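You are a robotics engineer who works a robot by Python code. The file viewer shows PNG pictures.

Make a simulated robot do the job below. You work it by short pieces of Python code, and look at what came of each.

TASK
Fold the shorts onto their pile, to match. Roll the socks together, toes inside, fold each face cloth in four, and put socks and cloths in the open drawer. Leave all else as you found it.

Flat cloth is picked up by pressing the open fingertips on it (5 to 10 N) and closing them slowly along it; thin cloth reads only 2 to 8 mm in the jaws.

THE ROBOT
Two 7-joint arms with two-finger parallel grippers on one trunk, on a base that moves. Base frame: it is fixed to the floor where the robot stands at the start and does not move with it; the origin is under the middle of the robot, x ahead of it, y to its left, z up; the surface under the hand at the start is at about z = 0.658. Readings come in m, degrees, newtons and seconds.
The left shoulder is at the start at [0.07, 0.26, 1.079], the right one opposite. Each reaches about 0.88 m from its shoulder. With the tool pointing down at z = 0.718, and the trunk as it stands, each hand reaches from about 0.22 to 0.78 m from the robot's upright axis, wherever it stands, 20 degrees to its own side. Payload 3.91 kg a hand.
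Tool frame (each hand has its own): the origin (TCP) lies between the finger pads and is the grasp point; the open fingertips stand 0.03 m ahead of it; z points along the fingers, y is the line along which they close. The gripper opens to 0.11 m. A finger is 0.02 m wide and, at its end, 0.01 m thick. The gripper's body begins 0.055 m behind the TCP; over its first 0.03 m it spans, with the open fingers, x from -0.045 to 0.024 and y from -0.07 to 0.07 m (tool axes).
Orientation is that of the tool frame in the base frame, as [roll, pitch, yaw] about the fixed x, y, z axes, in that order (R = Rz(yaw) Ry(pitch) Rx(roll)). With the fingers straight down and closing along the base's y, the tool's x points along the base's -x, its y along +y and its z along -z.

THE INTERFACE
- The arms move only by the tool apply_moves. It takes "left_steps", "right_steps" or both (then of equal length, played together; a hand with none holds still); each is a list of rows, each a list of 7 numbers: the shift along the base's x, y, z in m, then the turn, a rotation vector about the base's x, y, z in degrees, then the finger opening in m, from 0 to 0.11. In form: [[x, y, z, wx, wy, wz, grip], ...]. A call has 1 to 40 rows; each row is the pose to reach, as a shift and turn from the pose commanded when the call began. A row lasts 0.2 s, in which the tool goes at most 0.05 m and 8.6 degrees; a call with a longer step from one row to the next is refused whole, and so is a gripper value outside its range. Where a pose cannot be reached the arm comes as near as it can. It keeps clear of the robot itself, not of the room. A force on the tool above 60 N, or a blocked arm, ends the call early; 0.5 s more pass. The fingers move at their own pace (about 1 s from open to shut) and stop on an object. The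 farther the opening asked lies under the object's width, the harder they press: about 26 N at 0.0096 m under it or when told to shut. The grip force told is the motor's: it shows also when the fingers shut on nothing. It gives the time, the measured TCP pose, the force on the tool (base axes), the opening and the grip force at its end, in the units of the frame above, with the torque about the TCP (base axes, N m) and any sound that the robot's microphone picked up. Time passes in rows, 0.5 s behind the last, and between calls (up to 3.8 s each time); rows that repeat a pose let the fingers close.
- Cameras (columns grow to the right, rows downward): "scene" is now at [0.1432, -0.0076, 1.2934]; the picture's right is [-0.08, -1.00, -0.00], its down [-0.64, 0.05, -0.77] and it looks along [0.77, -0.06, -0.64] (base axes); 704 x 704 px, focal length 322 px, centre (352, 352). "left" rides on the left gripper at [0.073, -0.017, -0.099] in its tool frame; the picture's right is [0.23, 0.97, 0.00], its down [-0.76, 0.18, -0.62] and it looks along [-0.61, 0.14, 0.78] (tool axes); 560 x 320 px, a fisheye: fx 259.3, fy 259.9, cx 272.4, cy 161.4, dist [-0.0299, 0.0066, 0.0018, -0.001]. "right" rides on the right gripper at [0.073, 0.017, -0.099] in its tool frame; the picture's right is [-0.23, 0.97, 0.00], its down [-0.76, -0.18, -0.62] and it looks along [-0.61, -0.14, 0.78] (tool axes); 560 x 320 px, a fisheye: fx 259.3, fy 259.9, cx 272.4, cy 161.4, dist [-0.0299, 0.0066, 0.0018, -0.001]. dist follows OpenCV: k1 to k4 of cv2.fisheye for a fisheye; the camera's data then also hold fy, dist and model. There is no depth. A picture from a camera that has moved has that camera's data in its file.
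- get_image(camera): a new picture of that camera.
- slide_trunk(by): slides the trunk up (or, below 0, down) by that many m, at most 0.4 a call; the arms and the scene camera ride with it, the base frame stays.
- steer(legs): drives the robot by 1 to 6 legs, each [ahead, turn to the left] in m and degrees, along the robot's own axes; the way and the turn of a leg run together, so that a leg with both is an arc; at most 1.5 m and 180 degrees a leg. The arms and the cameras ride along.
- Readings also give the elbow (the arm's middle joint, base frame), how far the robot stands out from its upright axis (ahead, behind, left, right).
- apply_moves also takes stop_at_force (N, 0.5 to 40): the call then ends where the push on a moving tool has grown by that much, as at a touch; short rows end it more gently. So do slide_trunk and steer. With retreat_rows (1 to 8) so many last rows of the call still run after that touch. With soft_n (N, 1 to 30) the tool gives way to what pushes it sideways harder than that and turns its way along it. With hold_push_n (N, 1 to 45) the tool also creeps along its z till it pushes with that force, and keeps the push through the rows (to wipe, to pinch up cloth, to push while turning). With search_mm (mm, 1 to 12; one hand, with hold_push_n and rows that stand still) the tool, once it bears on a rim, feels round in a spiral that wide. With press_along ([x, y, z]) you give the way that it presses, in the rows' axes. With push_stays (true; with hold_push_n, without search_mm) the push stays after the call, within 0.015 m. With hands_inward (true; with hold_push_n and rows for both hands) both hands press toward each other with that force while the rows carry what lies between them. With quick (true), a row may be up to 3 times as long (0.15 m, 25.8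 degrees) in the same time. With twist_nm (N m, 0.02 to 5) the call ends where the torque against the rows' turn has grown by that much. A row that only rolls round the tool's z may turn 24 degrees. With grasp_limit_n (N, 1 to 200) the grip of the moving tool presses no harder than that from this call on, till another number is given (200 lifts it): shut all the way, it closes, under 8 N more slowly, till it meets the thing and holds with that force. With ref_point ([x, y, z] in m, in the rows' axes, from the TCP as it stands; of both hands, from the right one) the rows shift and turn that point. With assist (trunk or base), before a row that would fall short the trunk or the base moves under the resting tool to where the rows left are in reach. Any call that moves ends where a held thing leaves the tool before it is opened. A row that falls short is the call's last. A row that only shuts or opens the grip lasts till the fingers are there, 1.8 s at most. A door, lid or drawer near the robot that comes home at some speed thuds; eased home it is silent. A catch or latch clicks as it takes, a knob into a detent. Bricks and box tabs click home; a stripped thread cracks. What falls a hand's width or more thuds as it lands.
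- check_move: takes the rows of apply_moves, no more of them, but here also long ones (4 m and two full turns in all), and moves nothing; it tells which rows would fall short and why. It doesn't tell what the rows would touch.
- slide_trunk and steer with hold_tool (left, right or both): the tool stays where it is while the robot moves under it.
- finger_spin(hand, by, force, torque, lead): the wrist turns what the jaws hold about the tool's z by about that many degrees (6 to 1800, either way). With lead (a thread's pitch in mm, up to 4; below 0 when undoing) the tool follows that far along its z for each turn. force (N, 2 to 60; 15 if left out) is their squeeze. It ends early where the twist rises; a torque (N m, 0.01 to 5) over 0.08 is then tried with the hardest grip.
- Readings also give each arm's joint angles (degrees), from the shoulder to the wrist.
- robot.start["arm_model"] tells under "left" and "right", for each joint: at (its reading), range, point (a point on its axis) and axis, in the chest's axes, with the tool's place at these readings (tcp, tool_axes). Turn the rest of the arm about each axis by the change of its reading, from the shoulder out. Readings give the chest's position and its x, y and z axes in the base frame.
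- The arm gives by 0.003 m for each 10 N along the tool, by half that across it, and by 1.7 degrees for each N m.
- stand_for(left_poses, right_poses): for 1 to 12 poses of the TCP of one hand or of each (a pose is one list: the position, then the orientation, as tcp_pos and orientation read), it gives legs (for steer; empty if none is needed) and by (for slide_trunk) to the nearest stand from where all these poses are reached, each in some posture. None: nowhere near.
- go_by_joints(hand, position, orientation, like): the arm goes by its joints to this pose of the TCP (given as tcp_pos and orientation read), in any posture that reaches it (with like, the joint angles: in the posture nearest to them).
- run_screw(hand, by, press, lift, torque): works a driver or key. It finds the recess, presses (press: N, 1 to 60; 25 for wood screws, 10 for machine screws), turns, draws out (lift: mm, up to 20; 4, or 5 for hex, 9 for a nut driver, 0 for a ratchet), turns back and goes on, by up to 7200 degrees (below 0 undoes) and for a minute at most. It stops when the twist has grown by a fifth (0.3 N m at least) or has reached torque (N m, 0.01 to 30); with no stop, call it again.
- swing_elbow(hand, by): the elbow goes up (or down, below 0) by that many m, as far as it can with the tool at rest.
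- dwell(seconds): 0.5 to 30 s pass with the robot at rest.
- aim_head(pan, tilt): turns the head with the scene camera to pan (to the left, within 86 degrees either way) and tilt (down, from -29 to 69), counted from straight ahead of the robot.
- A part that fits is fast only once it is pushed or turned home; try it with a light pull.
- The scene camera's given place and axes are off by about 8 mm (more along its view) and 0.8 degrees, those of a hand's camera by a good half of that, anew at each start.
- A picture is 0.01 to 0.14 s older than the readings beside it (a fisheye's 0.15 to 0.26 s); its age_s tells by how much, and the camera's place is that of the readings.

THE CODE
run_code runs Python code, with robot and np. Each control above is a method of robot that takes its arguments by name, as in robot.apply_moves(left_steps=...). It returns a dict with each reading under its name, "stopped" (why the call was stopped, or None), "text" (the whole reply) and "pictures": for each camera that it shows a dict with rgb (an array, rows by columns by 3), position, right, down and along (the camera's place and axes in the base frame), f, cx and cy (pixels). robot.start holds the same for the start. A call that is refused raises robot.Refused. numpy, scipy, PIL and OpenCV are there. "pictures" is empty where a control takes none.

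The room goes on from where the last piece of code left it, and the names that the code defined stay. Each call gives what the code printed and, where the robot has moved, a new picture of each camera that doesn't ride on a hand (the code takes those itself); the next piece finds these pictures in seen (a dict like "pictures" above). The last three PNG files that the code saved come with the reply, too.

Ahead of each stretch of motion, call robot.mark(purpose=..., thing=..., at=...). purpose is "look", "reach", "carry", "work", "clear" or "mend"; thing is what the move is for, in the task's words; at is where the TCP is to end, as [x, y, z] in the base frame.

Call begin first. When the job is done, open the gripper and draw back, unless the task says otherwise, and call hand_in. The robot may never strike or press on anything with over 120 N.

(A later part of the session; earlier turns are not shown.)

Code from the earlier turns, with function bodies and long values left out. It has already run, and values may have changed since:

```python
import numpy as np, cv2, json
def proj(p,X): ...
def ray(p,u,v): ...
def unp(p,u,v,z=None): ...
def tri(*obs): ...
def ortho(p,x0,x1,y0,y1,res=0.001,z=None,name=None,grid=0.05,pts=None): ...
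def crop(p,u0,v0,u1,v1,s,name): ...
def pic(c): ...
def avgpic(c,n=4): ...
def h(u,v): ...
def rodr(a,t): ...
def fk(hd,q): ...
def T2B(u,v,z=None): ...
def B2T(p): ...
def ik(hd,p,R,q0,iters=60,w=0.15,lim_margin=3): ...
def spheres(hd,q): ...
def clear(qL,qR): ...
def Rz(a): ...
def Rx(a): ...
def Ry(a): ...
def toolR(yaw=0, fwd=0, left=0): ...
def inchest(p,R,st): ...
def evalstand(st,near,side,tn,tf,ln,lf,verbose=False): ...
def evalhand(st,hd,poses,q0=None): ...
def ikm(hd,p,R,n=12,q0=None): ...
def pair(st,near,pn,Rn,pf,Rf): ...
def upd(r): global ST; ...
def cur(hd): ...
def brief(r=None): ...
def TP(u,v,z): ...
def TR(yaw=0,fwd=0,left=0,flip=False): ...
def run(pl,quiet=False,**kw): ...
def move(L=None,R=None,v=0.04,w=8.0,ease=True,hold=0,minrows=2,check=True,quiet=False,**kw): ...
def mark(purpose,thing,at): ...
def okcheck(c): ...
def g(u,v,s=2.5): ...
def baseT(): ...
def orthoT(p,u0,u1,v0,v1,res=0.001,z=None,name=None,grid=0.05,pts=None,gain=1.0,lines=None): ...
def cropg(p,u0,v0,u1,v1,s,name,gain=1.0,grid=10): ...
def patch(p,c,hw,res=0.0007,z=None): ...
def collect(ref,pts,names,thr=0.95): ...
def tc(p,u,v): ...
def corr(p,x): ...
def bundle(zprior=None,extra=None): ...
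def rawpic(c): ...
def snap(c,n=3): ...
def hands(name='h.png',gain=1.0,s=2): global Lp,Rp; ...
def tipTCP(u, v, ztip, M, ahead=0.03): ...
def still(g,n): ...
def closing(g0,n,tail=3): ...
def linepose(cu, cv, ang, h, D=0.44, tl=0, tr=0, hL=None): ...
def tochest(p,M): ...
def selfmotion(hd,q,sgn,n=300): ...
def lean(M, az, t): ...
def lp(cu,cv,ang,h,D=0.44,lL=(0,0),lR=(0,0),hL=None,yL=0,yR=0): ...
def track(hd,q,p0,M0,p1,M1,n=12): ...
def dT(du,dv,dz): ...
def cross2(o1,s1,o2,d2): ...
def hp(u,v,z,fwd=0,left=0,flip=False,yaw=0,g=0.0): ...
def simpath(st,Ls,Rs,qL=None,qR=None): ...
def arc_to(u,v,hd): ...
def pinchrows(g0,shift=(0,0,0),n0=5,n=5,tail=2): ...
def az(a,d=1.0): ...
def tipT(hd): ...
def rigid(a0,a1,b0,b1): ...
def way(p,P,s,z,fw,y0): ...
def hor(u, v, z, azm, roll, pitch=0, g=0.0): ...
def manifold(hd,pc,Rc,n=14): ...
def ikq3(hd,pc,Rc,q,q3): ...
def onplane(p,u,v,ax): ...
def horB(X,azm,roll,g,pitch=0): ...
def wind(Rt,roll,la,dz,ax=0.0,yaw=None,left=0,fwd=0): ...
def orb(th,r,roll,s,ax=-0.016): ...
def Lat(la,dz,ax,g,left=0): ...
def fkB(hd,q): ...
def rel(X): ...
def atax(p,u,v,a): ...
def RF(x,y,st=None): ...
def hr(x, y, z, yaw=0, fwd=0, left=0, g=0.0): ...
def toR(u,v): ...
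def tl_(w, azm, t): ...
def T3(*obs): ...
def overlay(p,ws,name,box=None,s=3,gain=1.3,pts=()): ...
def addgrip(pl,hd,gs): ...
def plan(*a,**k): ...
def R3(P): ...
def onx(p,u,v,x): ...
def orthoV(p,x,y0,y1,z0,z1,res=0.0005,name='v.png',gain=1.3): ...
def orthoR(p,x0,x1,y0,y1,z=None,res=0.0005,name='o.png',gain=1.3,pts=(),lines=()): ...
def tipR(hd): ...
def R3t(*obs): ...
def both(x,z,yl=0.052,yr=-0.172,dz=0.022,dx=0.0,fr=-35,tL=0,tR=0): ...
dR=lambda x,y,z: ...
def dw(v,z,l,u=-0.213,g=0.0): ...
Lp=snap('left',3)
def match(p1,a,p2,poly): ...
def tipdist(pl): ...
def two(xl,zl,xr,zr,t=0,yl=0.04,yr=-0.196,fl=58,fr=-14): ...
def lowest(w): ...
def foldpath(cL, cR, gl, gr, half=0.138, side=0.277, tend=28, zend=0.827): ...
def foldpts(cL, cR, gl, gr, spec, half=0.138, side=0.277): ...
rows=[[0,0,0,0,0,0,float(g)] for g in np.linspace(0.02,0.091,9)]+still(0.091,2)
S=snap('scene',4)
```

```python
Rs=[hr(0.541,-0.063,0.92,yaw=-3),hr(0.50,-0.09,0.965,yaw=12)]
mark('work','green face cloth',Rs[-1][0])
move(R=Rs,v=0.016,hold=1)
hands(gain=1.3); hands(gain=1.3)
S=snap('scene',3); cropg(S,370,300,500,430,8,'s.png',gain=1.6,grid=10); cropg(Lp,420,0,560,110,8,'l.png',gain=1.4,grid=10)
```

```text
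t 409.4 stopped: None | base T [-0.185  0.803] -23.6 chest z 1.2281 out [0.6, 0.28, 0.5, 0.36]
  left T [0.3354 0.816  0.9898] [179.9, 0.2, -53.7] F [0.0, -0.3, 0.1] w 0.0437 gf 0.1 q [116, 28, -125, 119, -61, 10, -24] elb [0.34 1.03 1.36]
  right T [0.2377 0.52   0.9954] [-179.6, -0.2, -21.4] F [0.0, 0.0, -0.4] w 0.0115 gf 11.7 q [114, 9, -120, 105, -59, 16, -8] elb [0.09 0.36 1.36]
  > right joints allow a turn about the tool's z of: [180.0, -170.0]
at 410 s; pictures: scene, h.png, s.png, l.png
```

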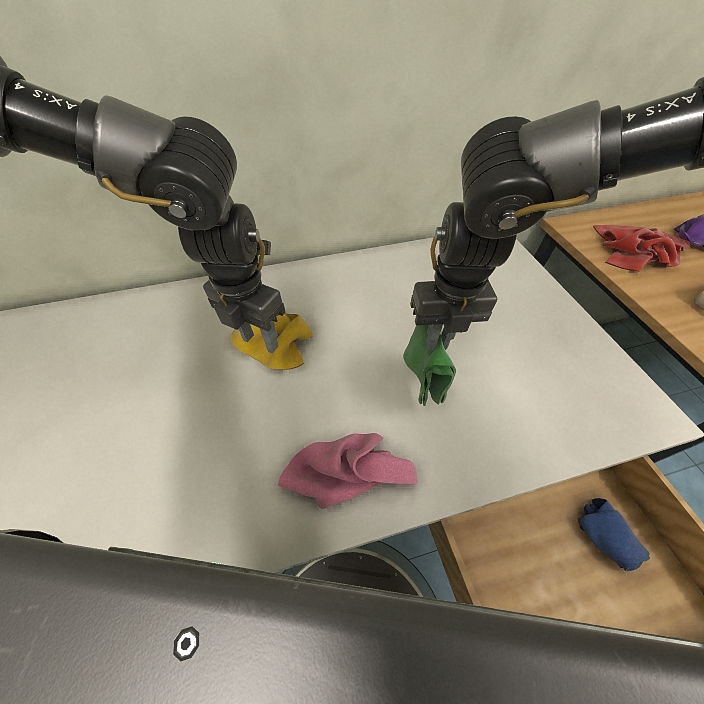

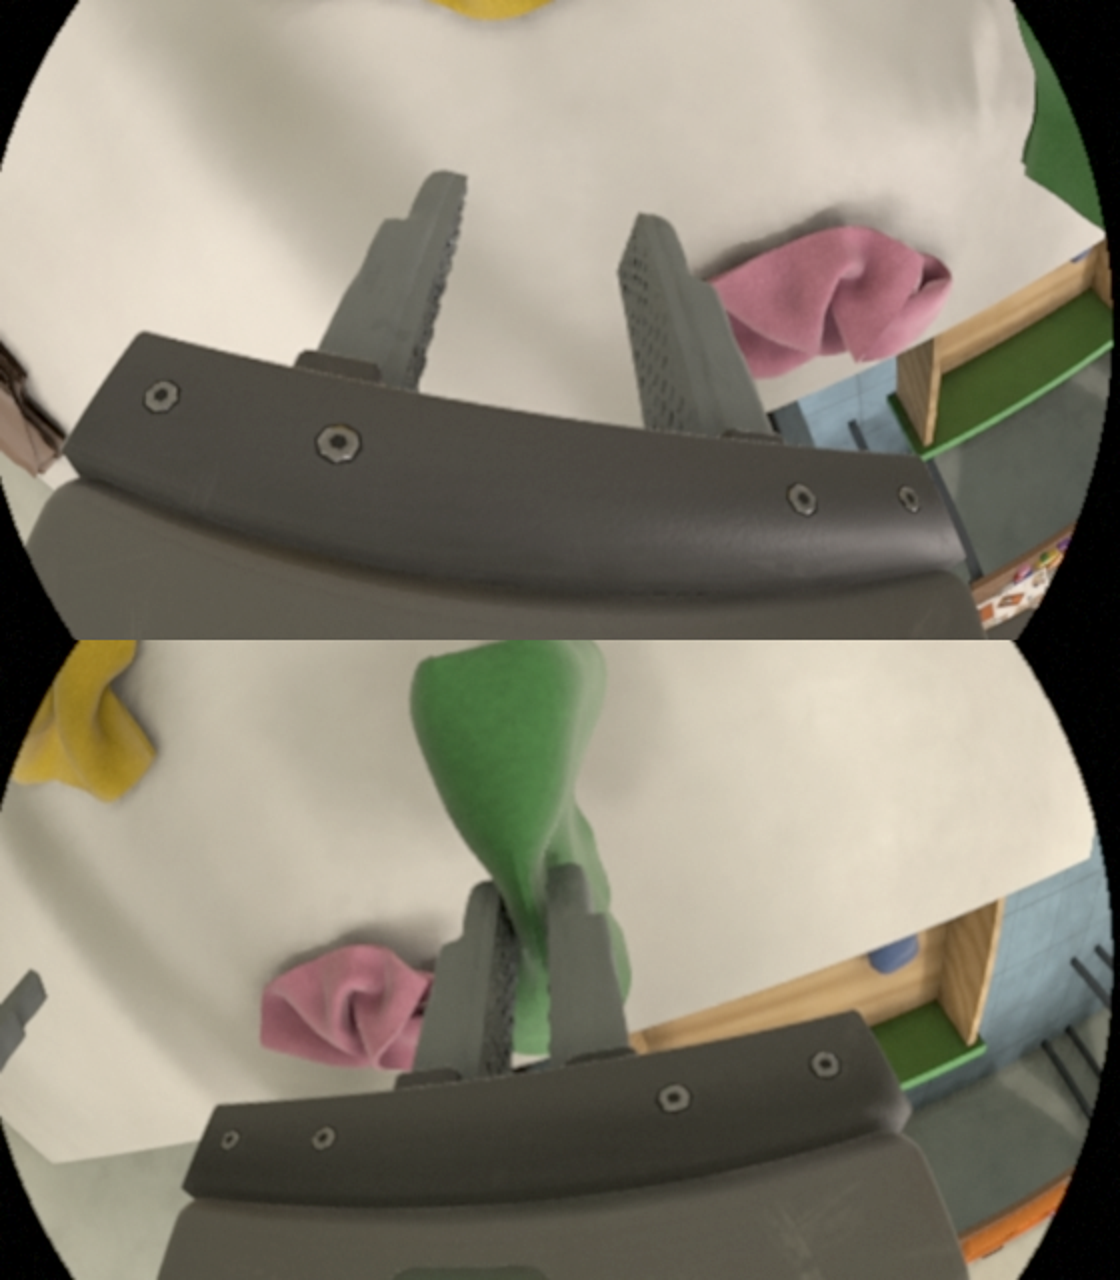

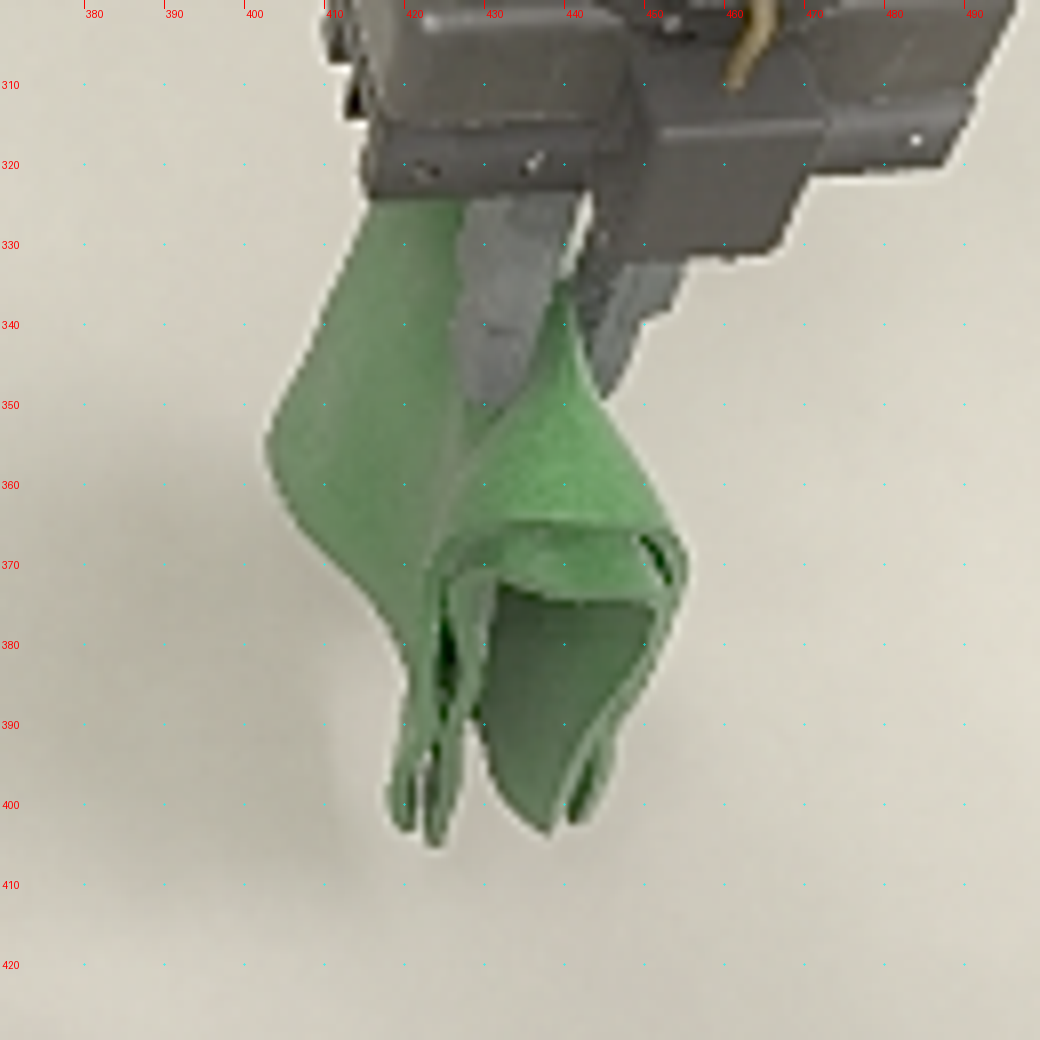

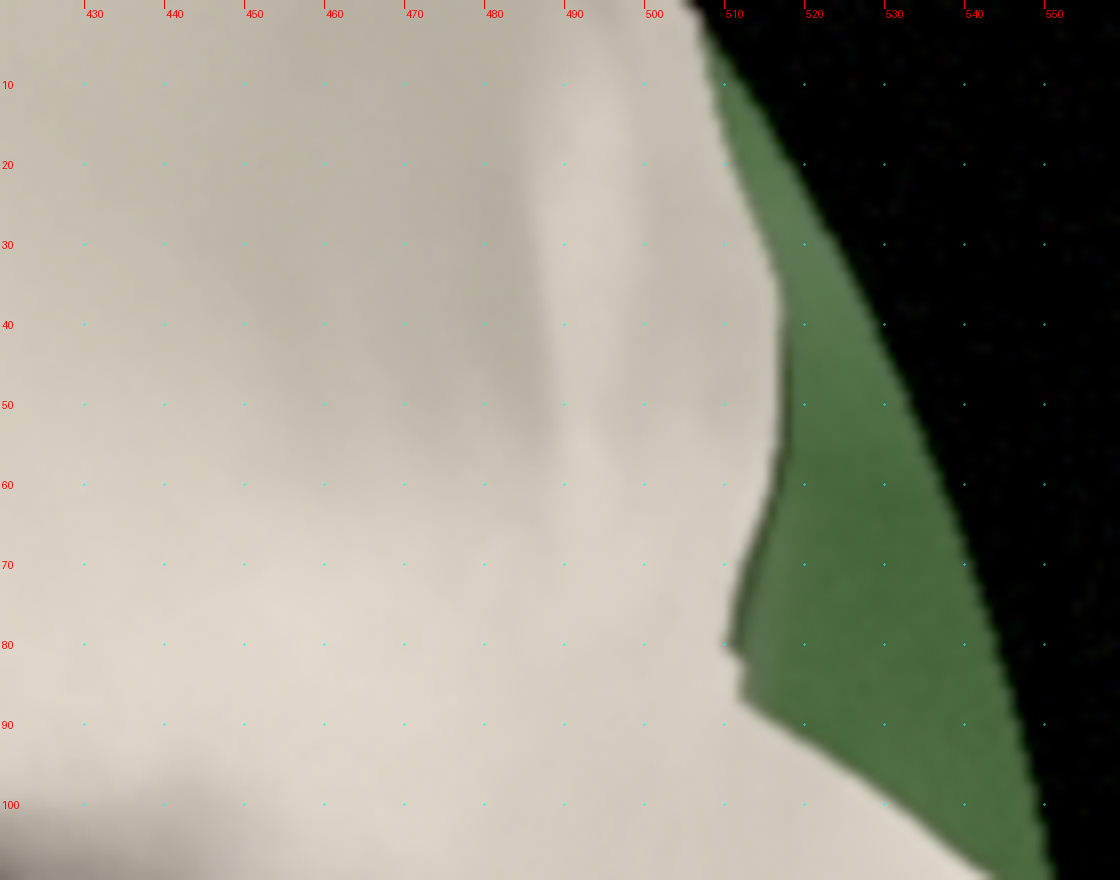

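```python
import inspect
print(baseT())
print(tipR('right'),tipR('left'))
```

```text
(np.float64(-0.18469237021806478), np.float64(0.8029017551252664), np.float64(-23.6))
[ 0.5004 -0.0899  0.9654] [0.4712 0.2202 0.9598]
at 410 s; pictures: none, as the robot has not moved
```

```python
p=snap('scene')
from PIL import Image
Image.fromarray(p['rgb']).resize((1408,1408)).save('s.png')
hands()
```

```text
at 410 s; pictures: s.png, h.png
```

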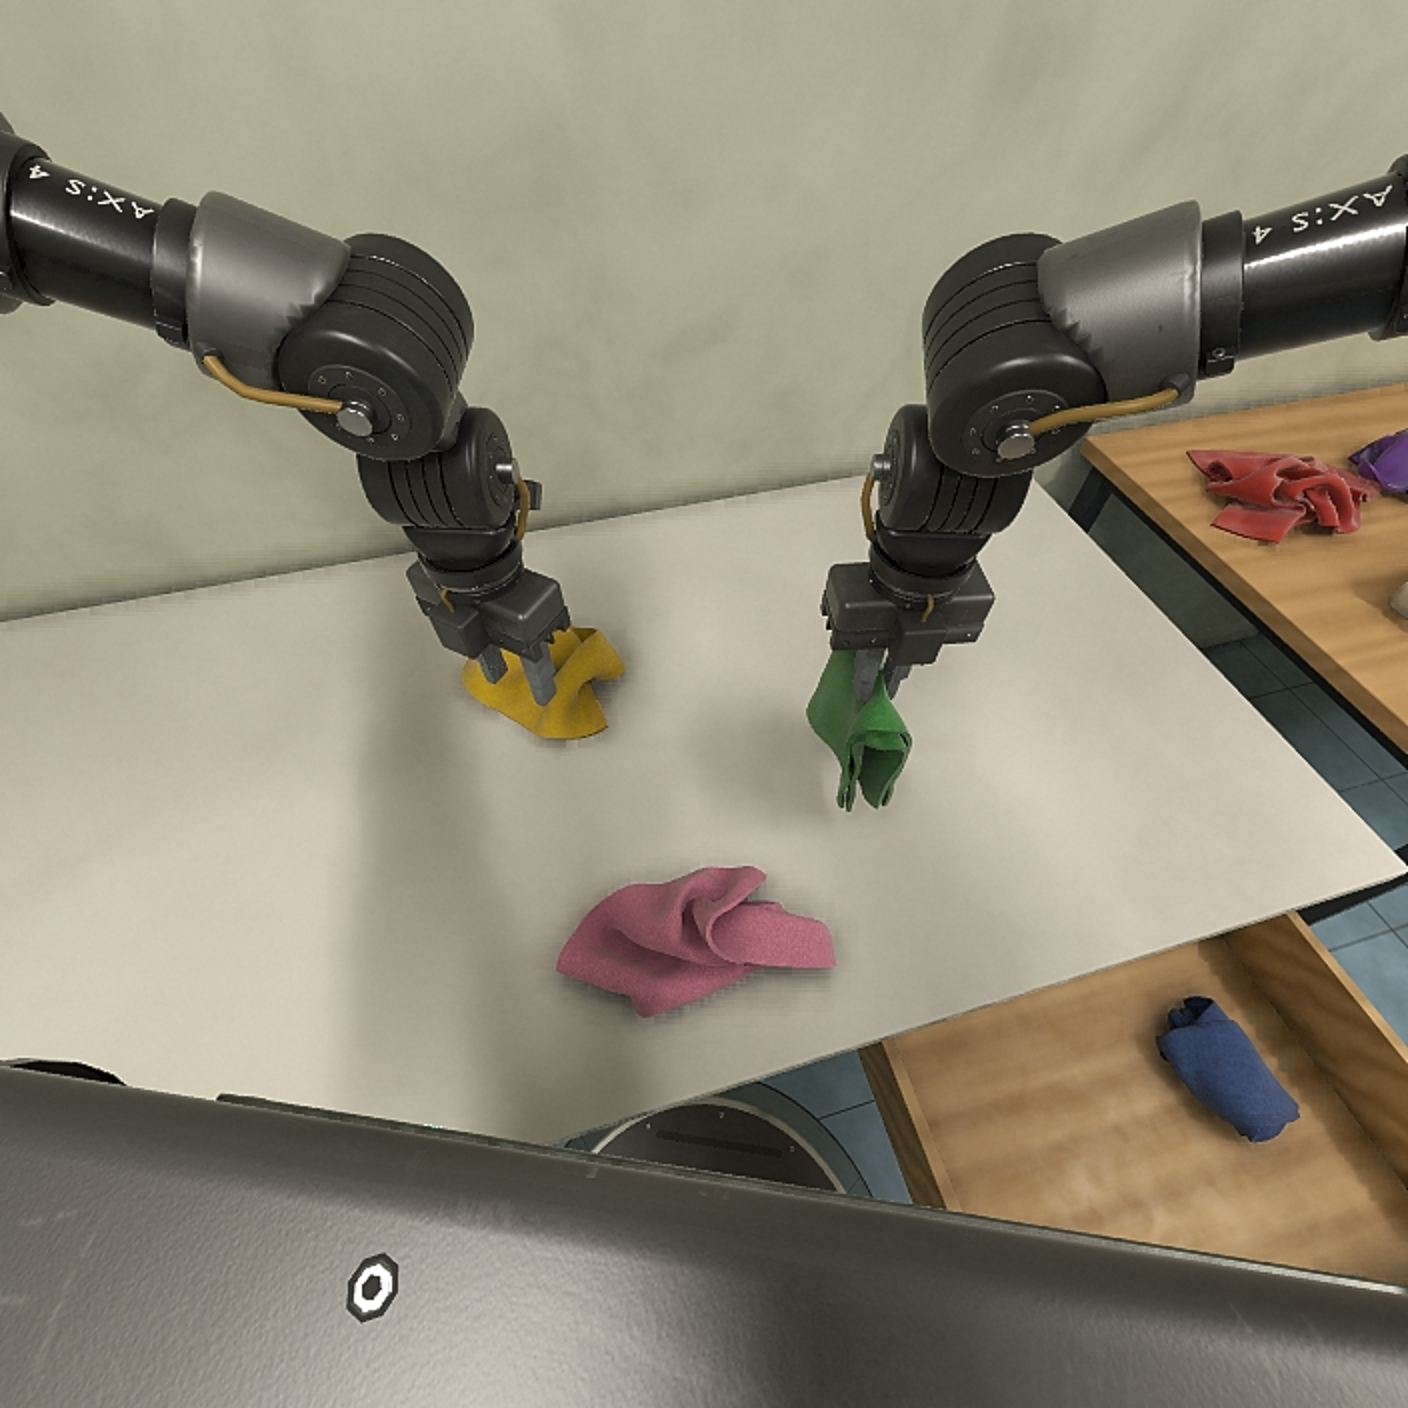

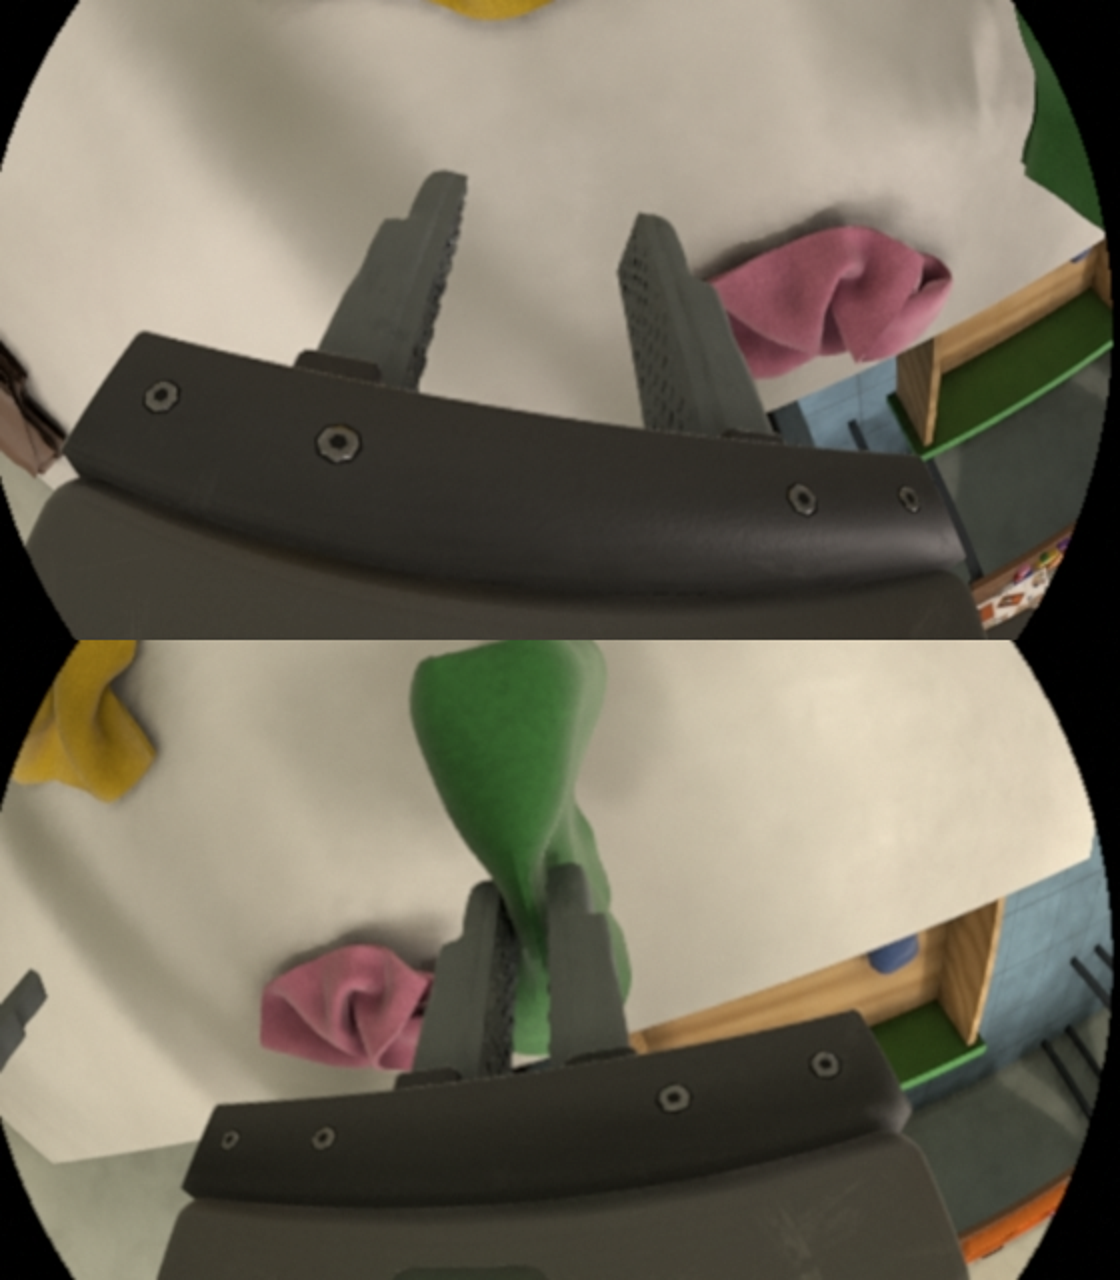

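```python
cropg(p,380,300,480,420,8,'c.png',gain=1.5)
```

```text
at 410 s; pictures: c.png
```

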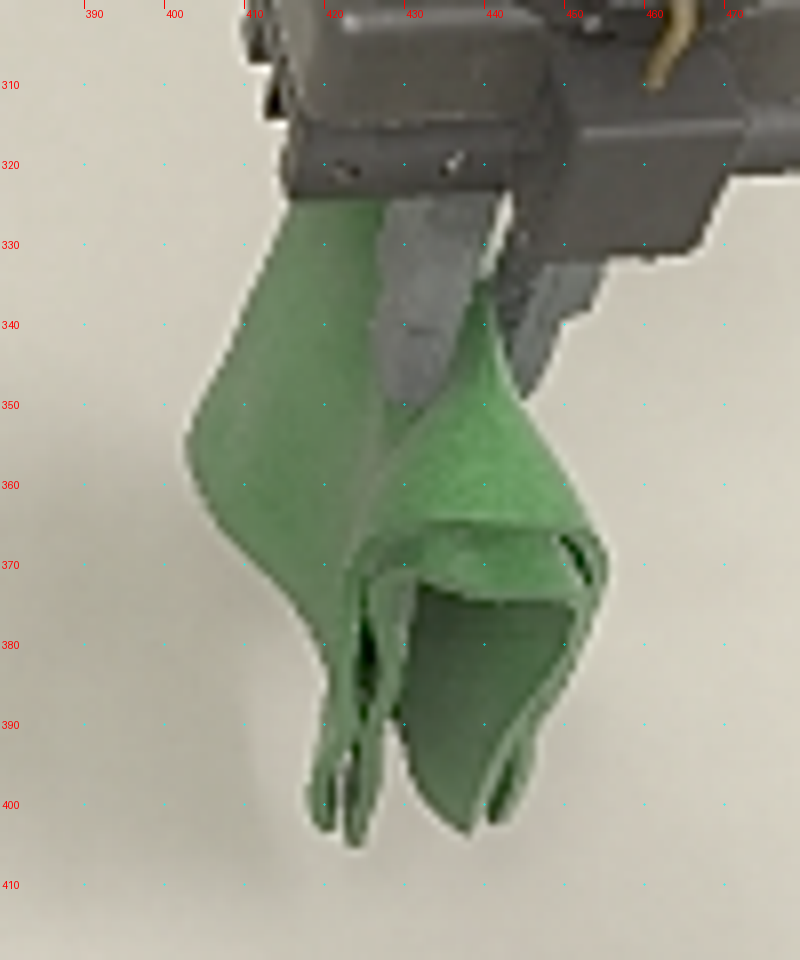

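```python
mark('carry','green face cloth',TP(-0.218,0.283,0.71))
r=upd(robot.steer(legs=[[-0.045,-37]])); brief(r)
print(tipT('right'),tipT('left'))
p=snap('scene'); Image.fromarray(p['rgb']).resize((1408,1408)).save('s.png')
```

```text
t 412.9 stopped: None | base T [-0.216  0.831] -61.3 chest z 1.2281 out [0.6, 0.28, 0.5, 0.36]
  left T [0.2056 0.5294 0.9898] [180.0, 0.2, -91.2] F [-0.3, -0.1, -0.1] w 0.0437 gf 0.0 q [116, 28, -125, 119, -61, 10, -24] elb [0.34 0.69 1.36]
  right T [-0.0521  0.3529  0.9954] [-179.6, -0.1, -58.9] F [-0.1, -0.1, -0.4] w 0.0115 gf 11.6 q [114, 9, -120, 105, -59, 16, -8] elb [-0.27  0.32  1.36]
[-0.05195599  0.35298681  0.96540078] [0.20562033 0.52954205 0.95980018]
at 413 s; pictures: scene, s.png
```

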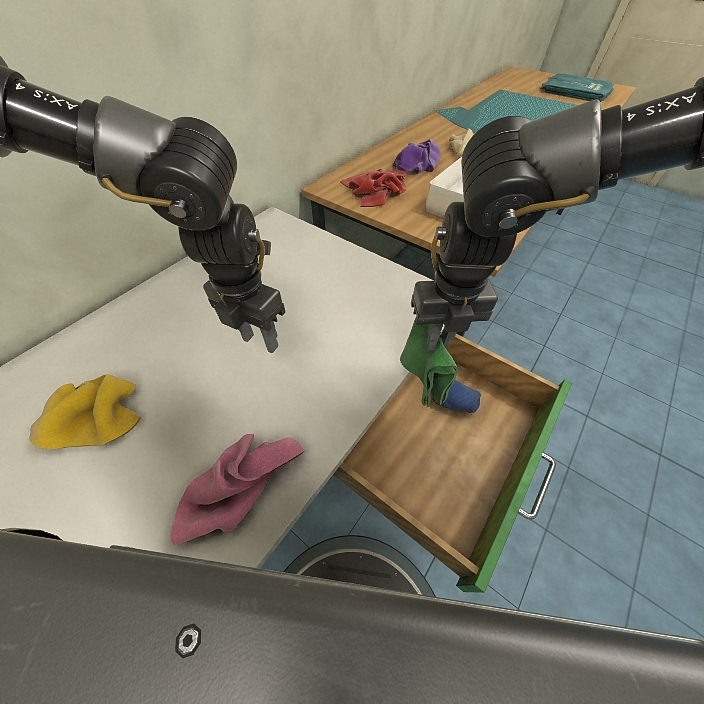

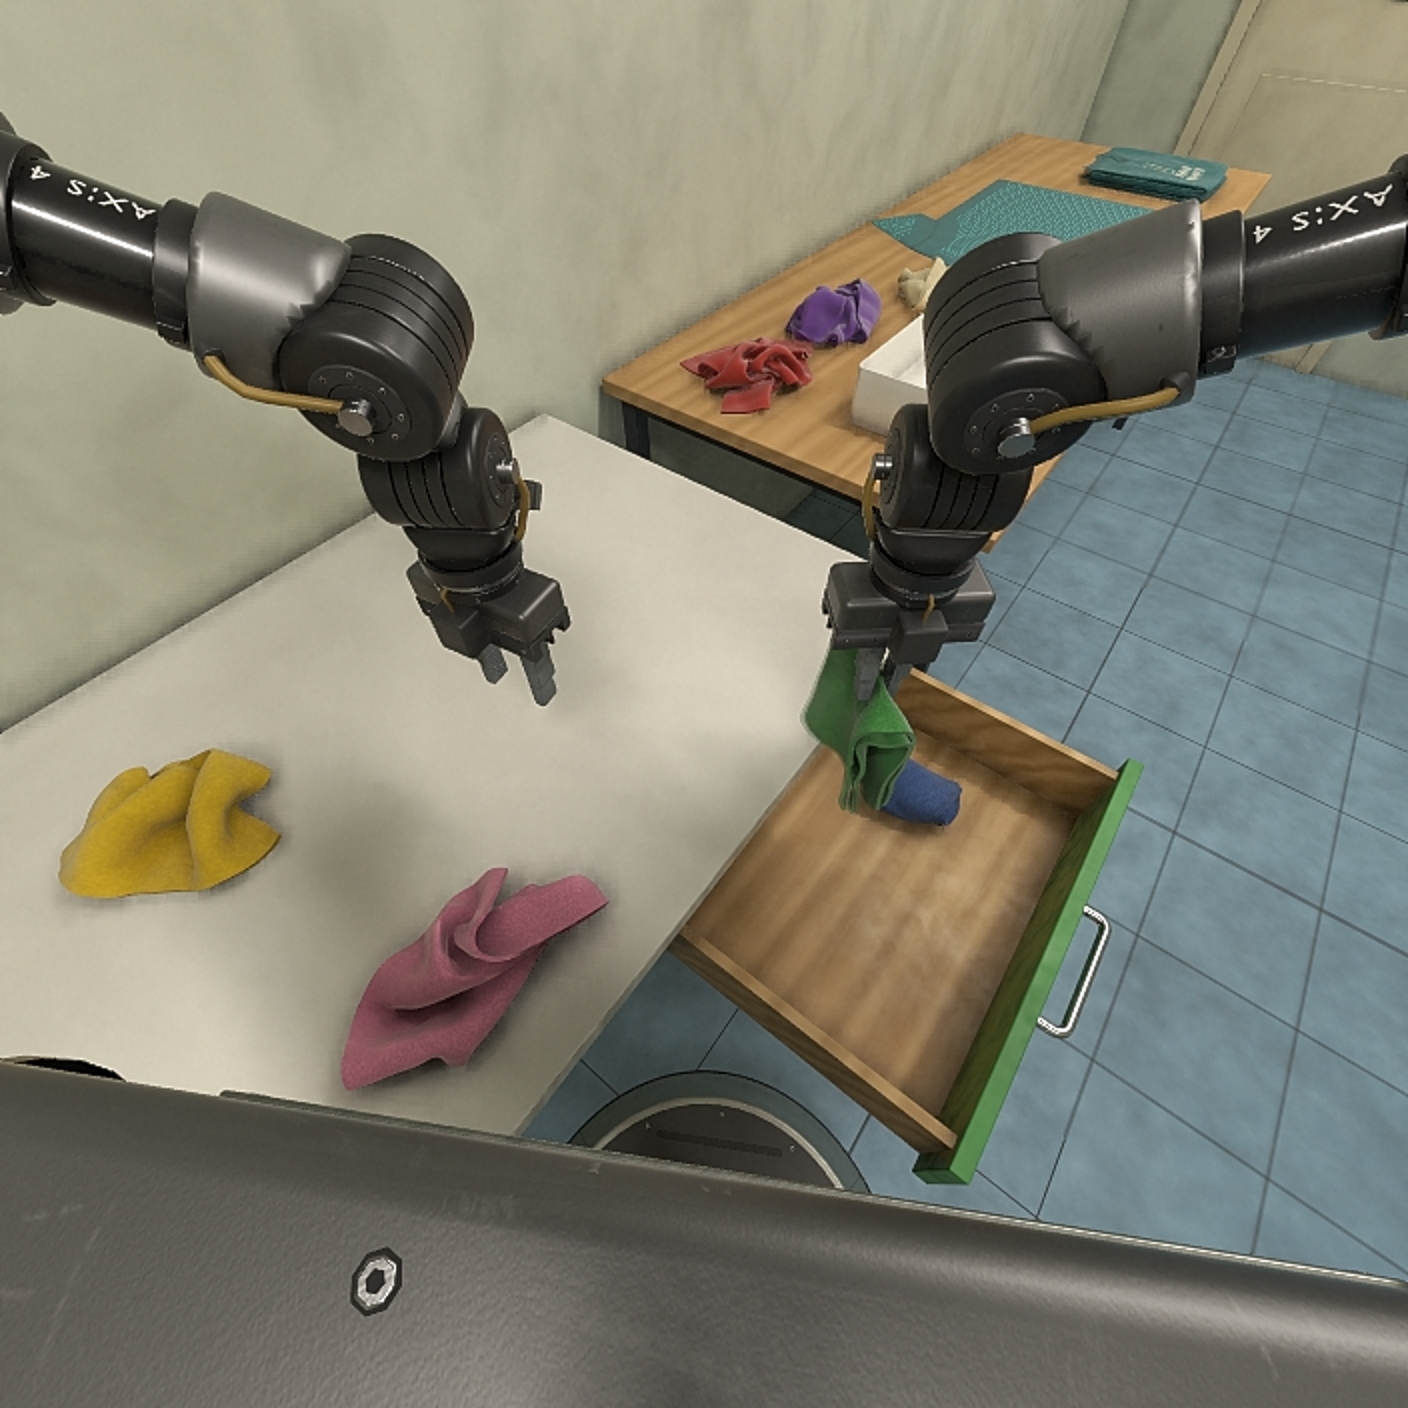

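```python
pD1=p
U=-0.218
ws=[hp(-0.15,0.41,0.93,flip=True,yaw=-12,left=5),dw(0.48,0.85,12,-0.212),dw(0.487,0.795,15,U),dw(0.46,0.770,17,U),dw(0.41,0.752,20,U),dw(0.36,0.729,23,U),dw(0.33,0.714,25,U),dw(0.305,0.70,27,U)]
r=move(R=ws,v=0.03)
p=snap('scene'); cropg(p,380,300,580,560,5,'c.png',gain=1.3)
hands(gain=1.4)
```

```text
t 419.4 stopped: None | base T [-0.216  0.831] -61.3 chest z 1.2282 out [0.61, 0.28, 0.5, 0.48]
  left T [0.2061 0.5294 0.9896] [179.9, 0.2, -91.2] F [-0.3, -0.3, 0.1] w 0.0437 gf 0.2 q [116, 28, -125, 119, -61, 10, -24] elb [0.34 0.69 1.36]
  right T [-0.2178  0.2912  0.7263] [-152.9, 0.0, -9.7] F [0.1, 0.2, -0.1] w 0.0112 gf 12.7 q [77, 25, -127, 70, -52, 29, -104] elb [-0.37  0.28  1.13]
  > right joints allow a turn about the tool's z of: [290.0, -80.0]
at 419 s; pictures: scene, c.png, h.png
```

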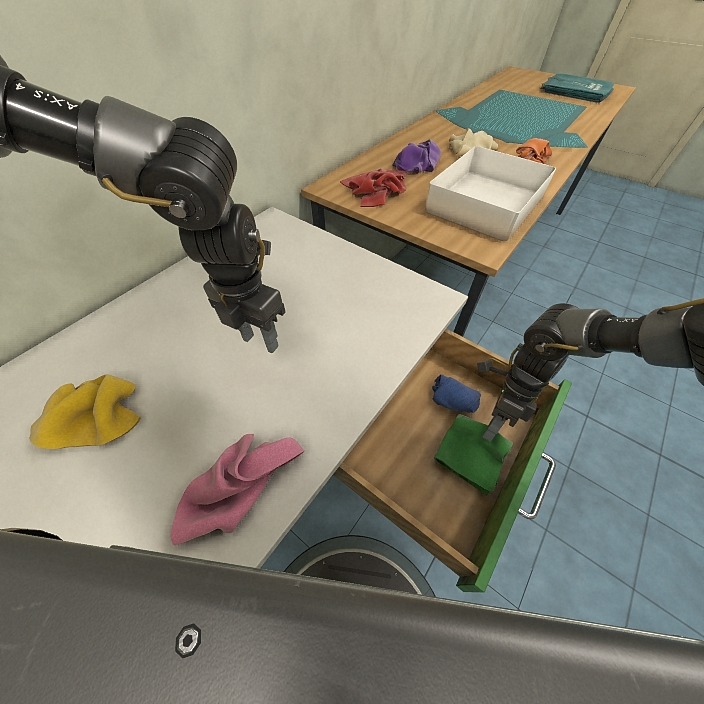

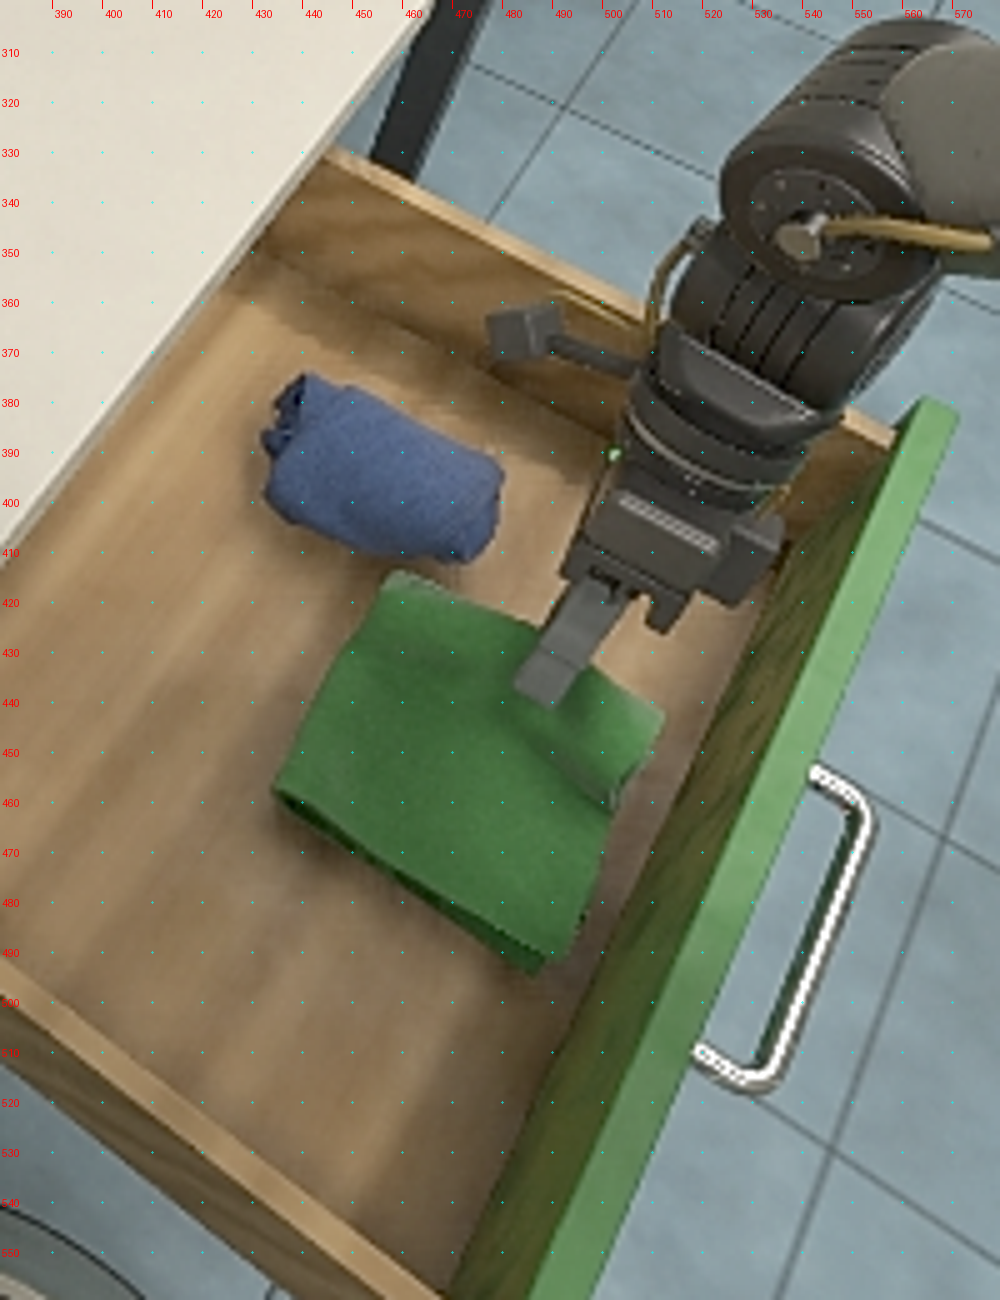

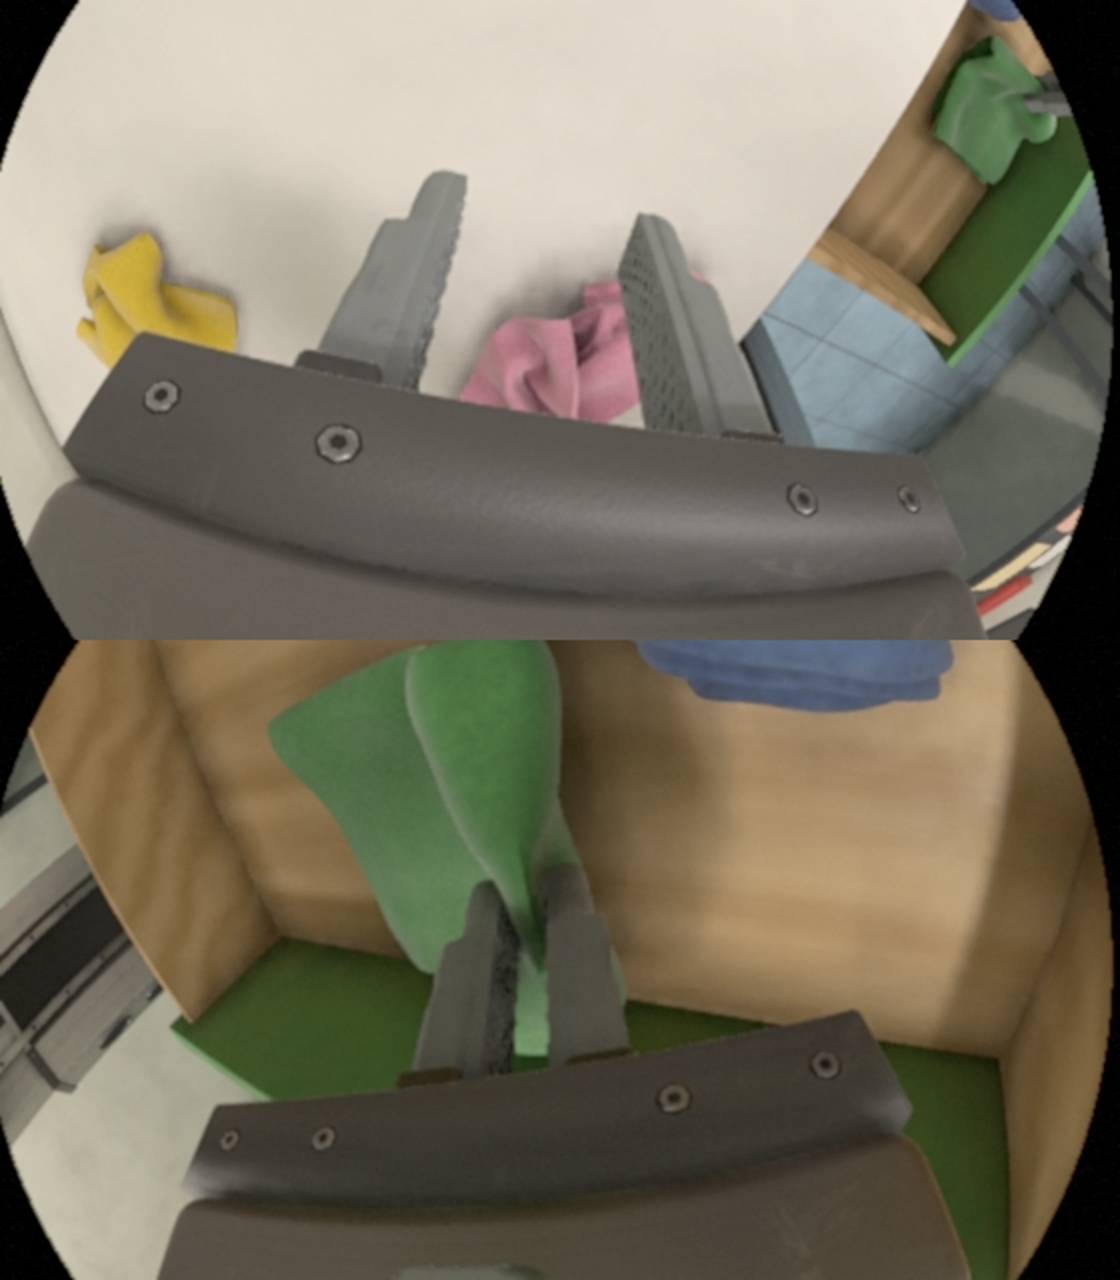

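```python
orthoT(p,-0.32,0.02,0.12,0.58,res=0.0005,z=0.675,name='o.png',gain=1.4)
cropg(p,425,405,525,505,10,'c.png',gain=1.8)
cropg(Lp,440,0,560,110,8,'c2.png',gain=1.5)
```

```text
at 419 s; pictures: o.png, c.png, c2.png
```

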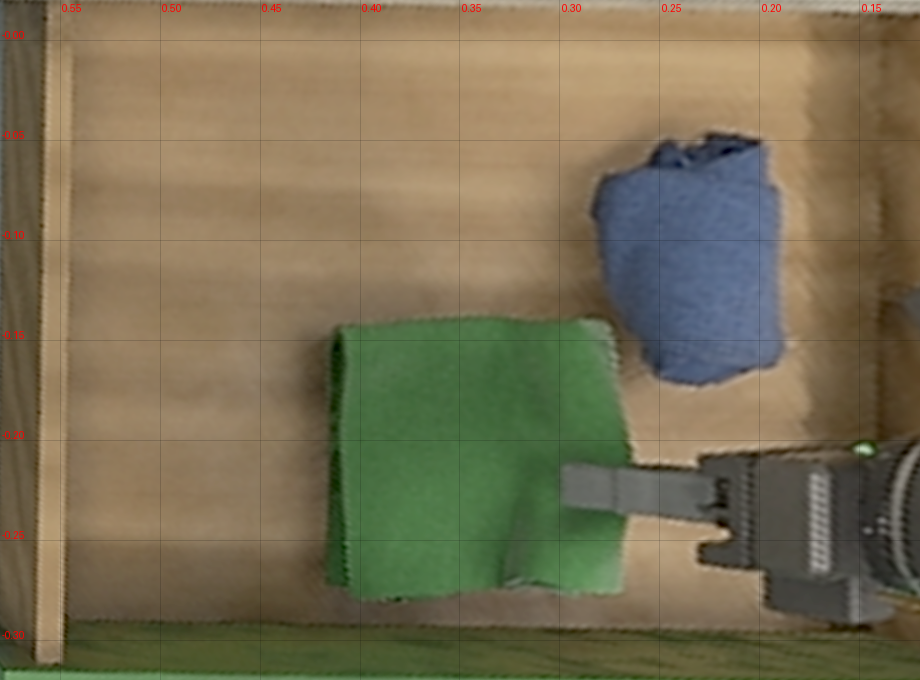

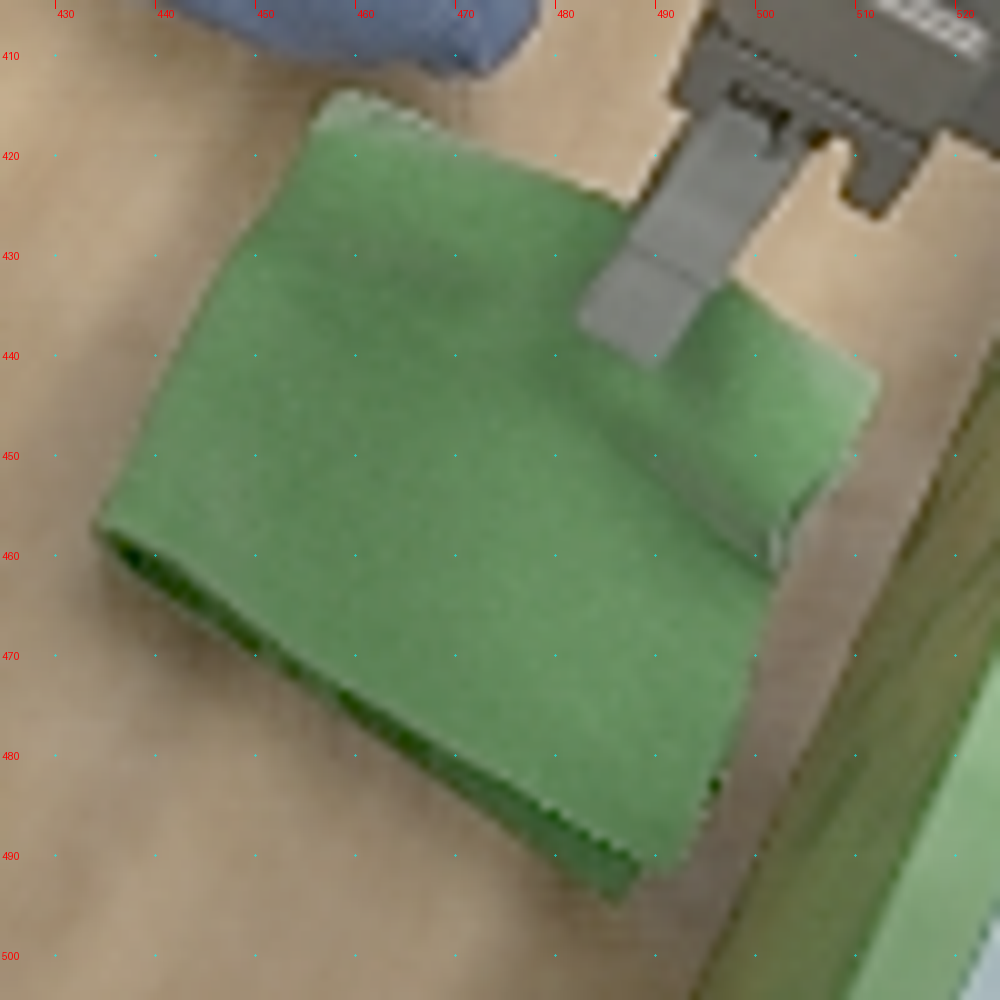

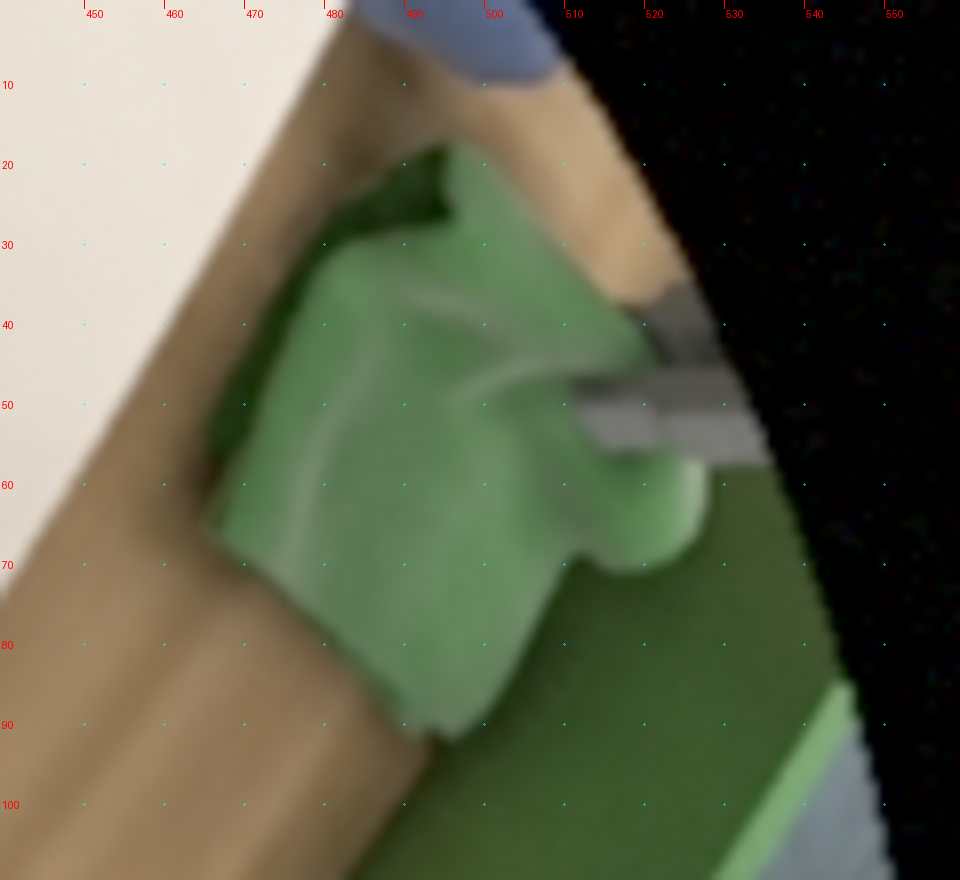

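```python
mark('clear','green face cloth',TP(-0.20,0.25,0.90))
U=-0.222
pl=plan(None,[dw(0.294,0.686,30,U)],v=0.01)
pl=addgrip(pl,'right',[0.036])
r=run(pl,quiet=True)
r=move(R=[dw(0.28,0.70,30,U,0.036),dw(0.262,0.735,26,U,0.036),dw(0.26,0.80,15,U+0.005,0.036),hp(-0.18,0.28,0.89,flip=True,yaw=-12,left=5,g=0.036)],v=0.03)
p=snap('scene'); cropg(p,425,395,535,505,9,'c.png',gain=1.8)
orthoT(p,-0.32,0.02,0.12,0.58,res=0.0005,z=0.675,name='o.png',gain=1.4)
hands(gain=1.4)
```

```text
t 423.2 stopped: None | base T [-0.216  0.831] -61.3 chest z 1.2279 out [0.59, 0.28, 0.5, 0.52]
  left T [0.2061 0.5294 0.9895] [179.9, 0.2, -91.2] F [-0.3, -0.3, 0.1] w 0.0437 gf 0.0 q [116, 28, -125, 119, -61, 10, -24] elb [0.34 0.69 1.36]
  right T [-0.1805  0.2775  0.9198] [-174.7, 0.1, -22.1] F [0.2, 0.0, 0.1] w 0.036 gf 0.2 q [98, 33, -113, 104, -68, 7, -69] elb [-0.41  0.26  1.26]
  > right joints allow a turn about the tool's z of: [240.0, -110.0]
at 423 s; pictures: scene, c.png, o.png, h.png
```

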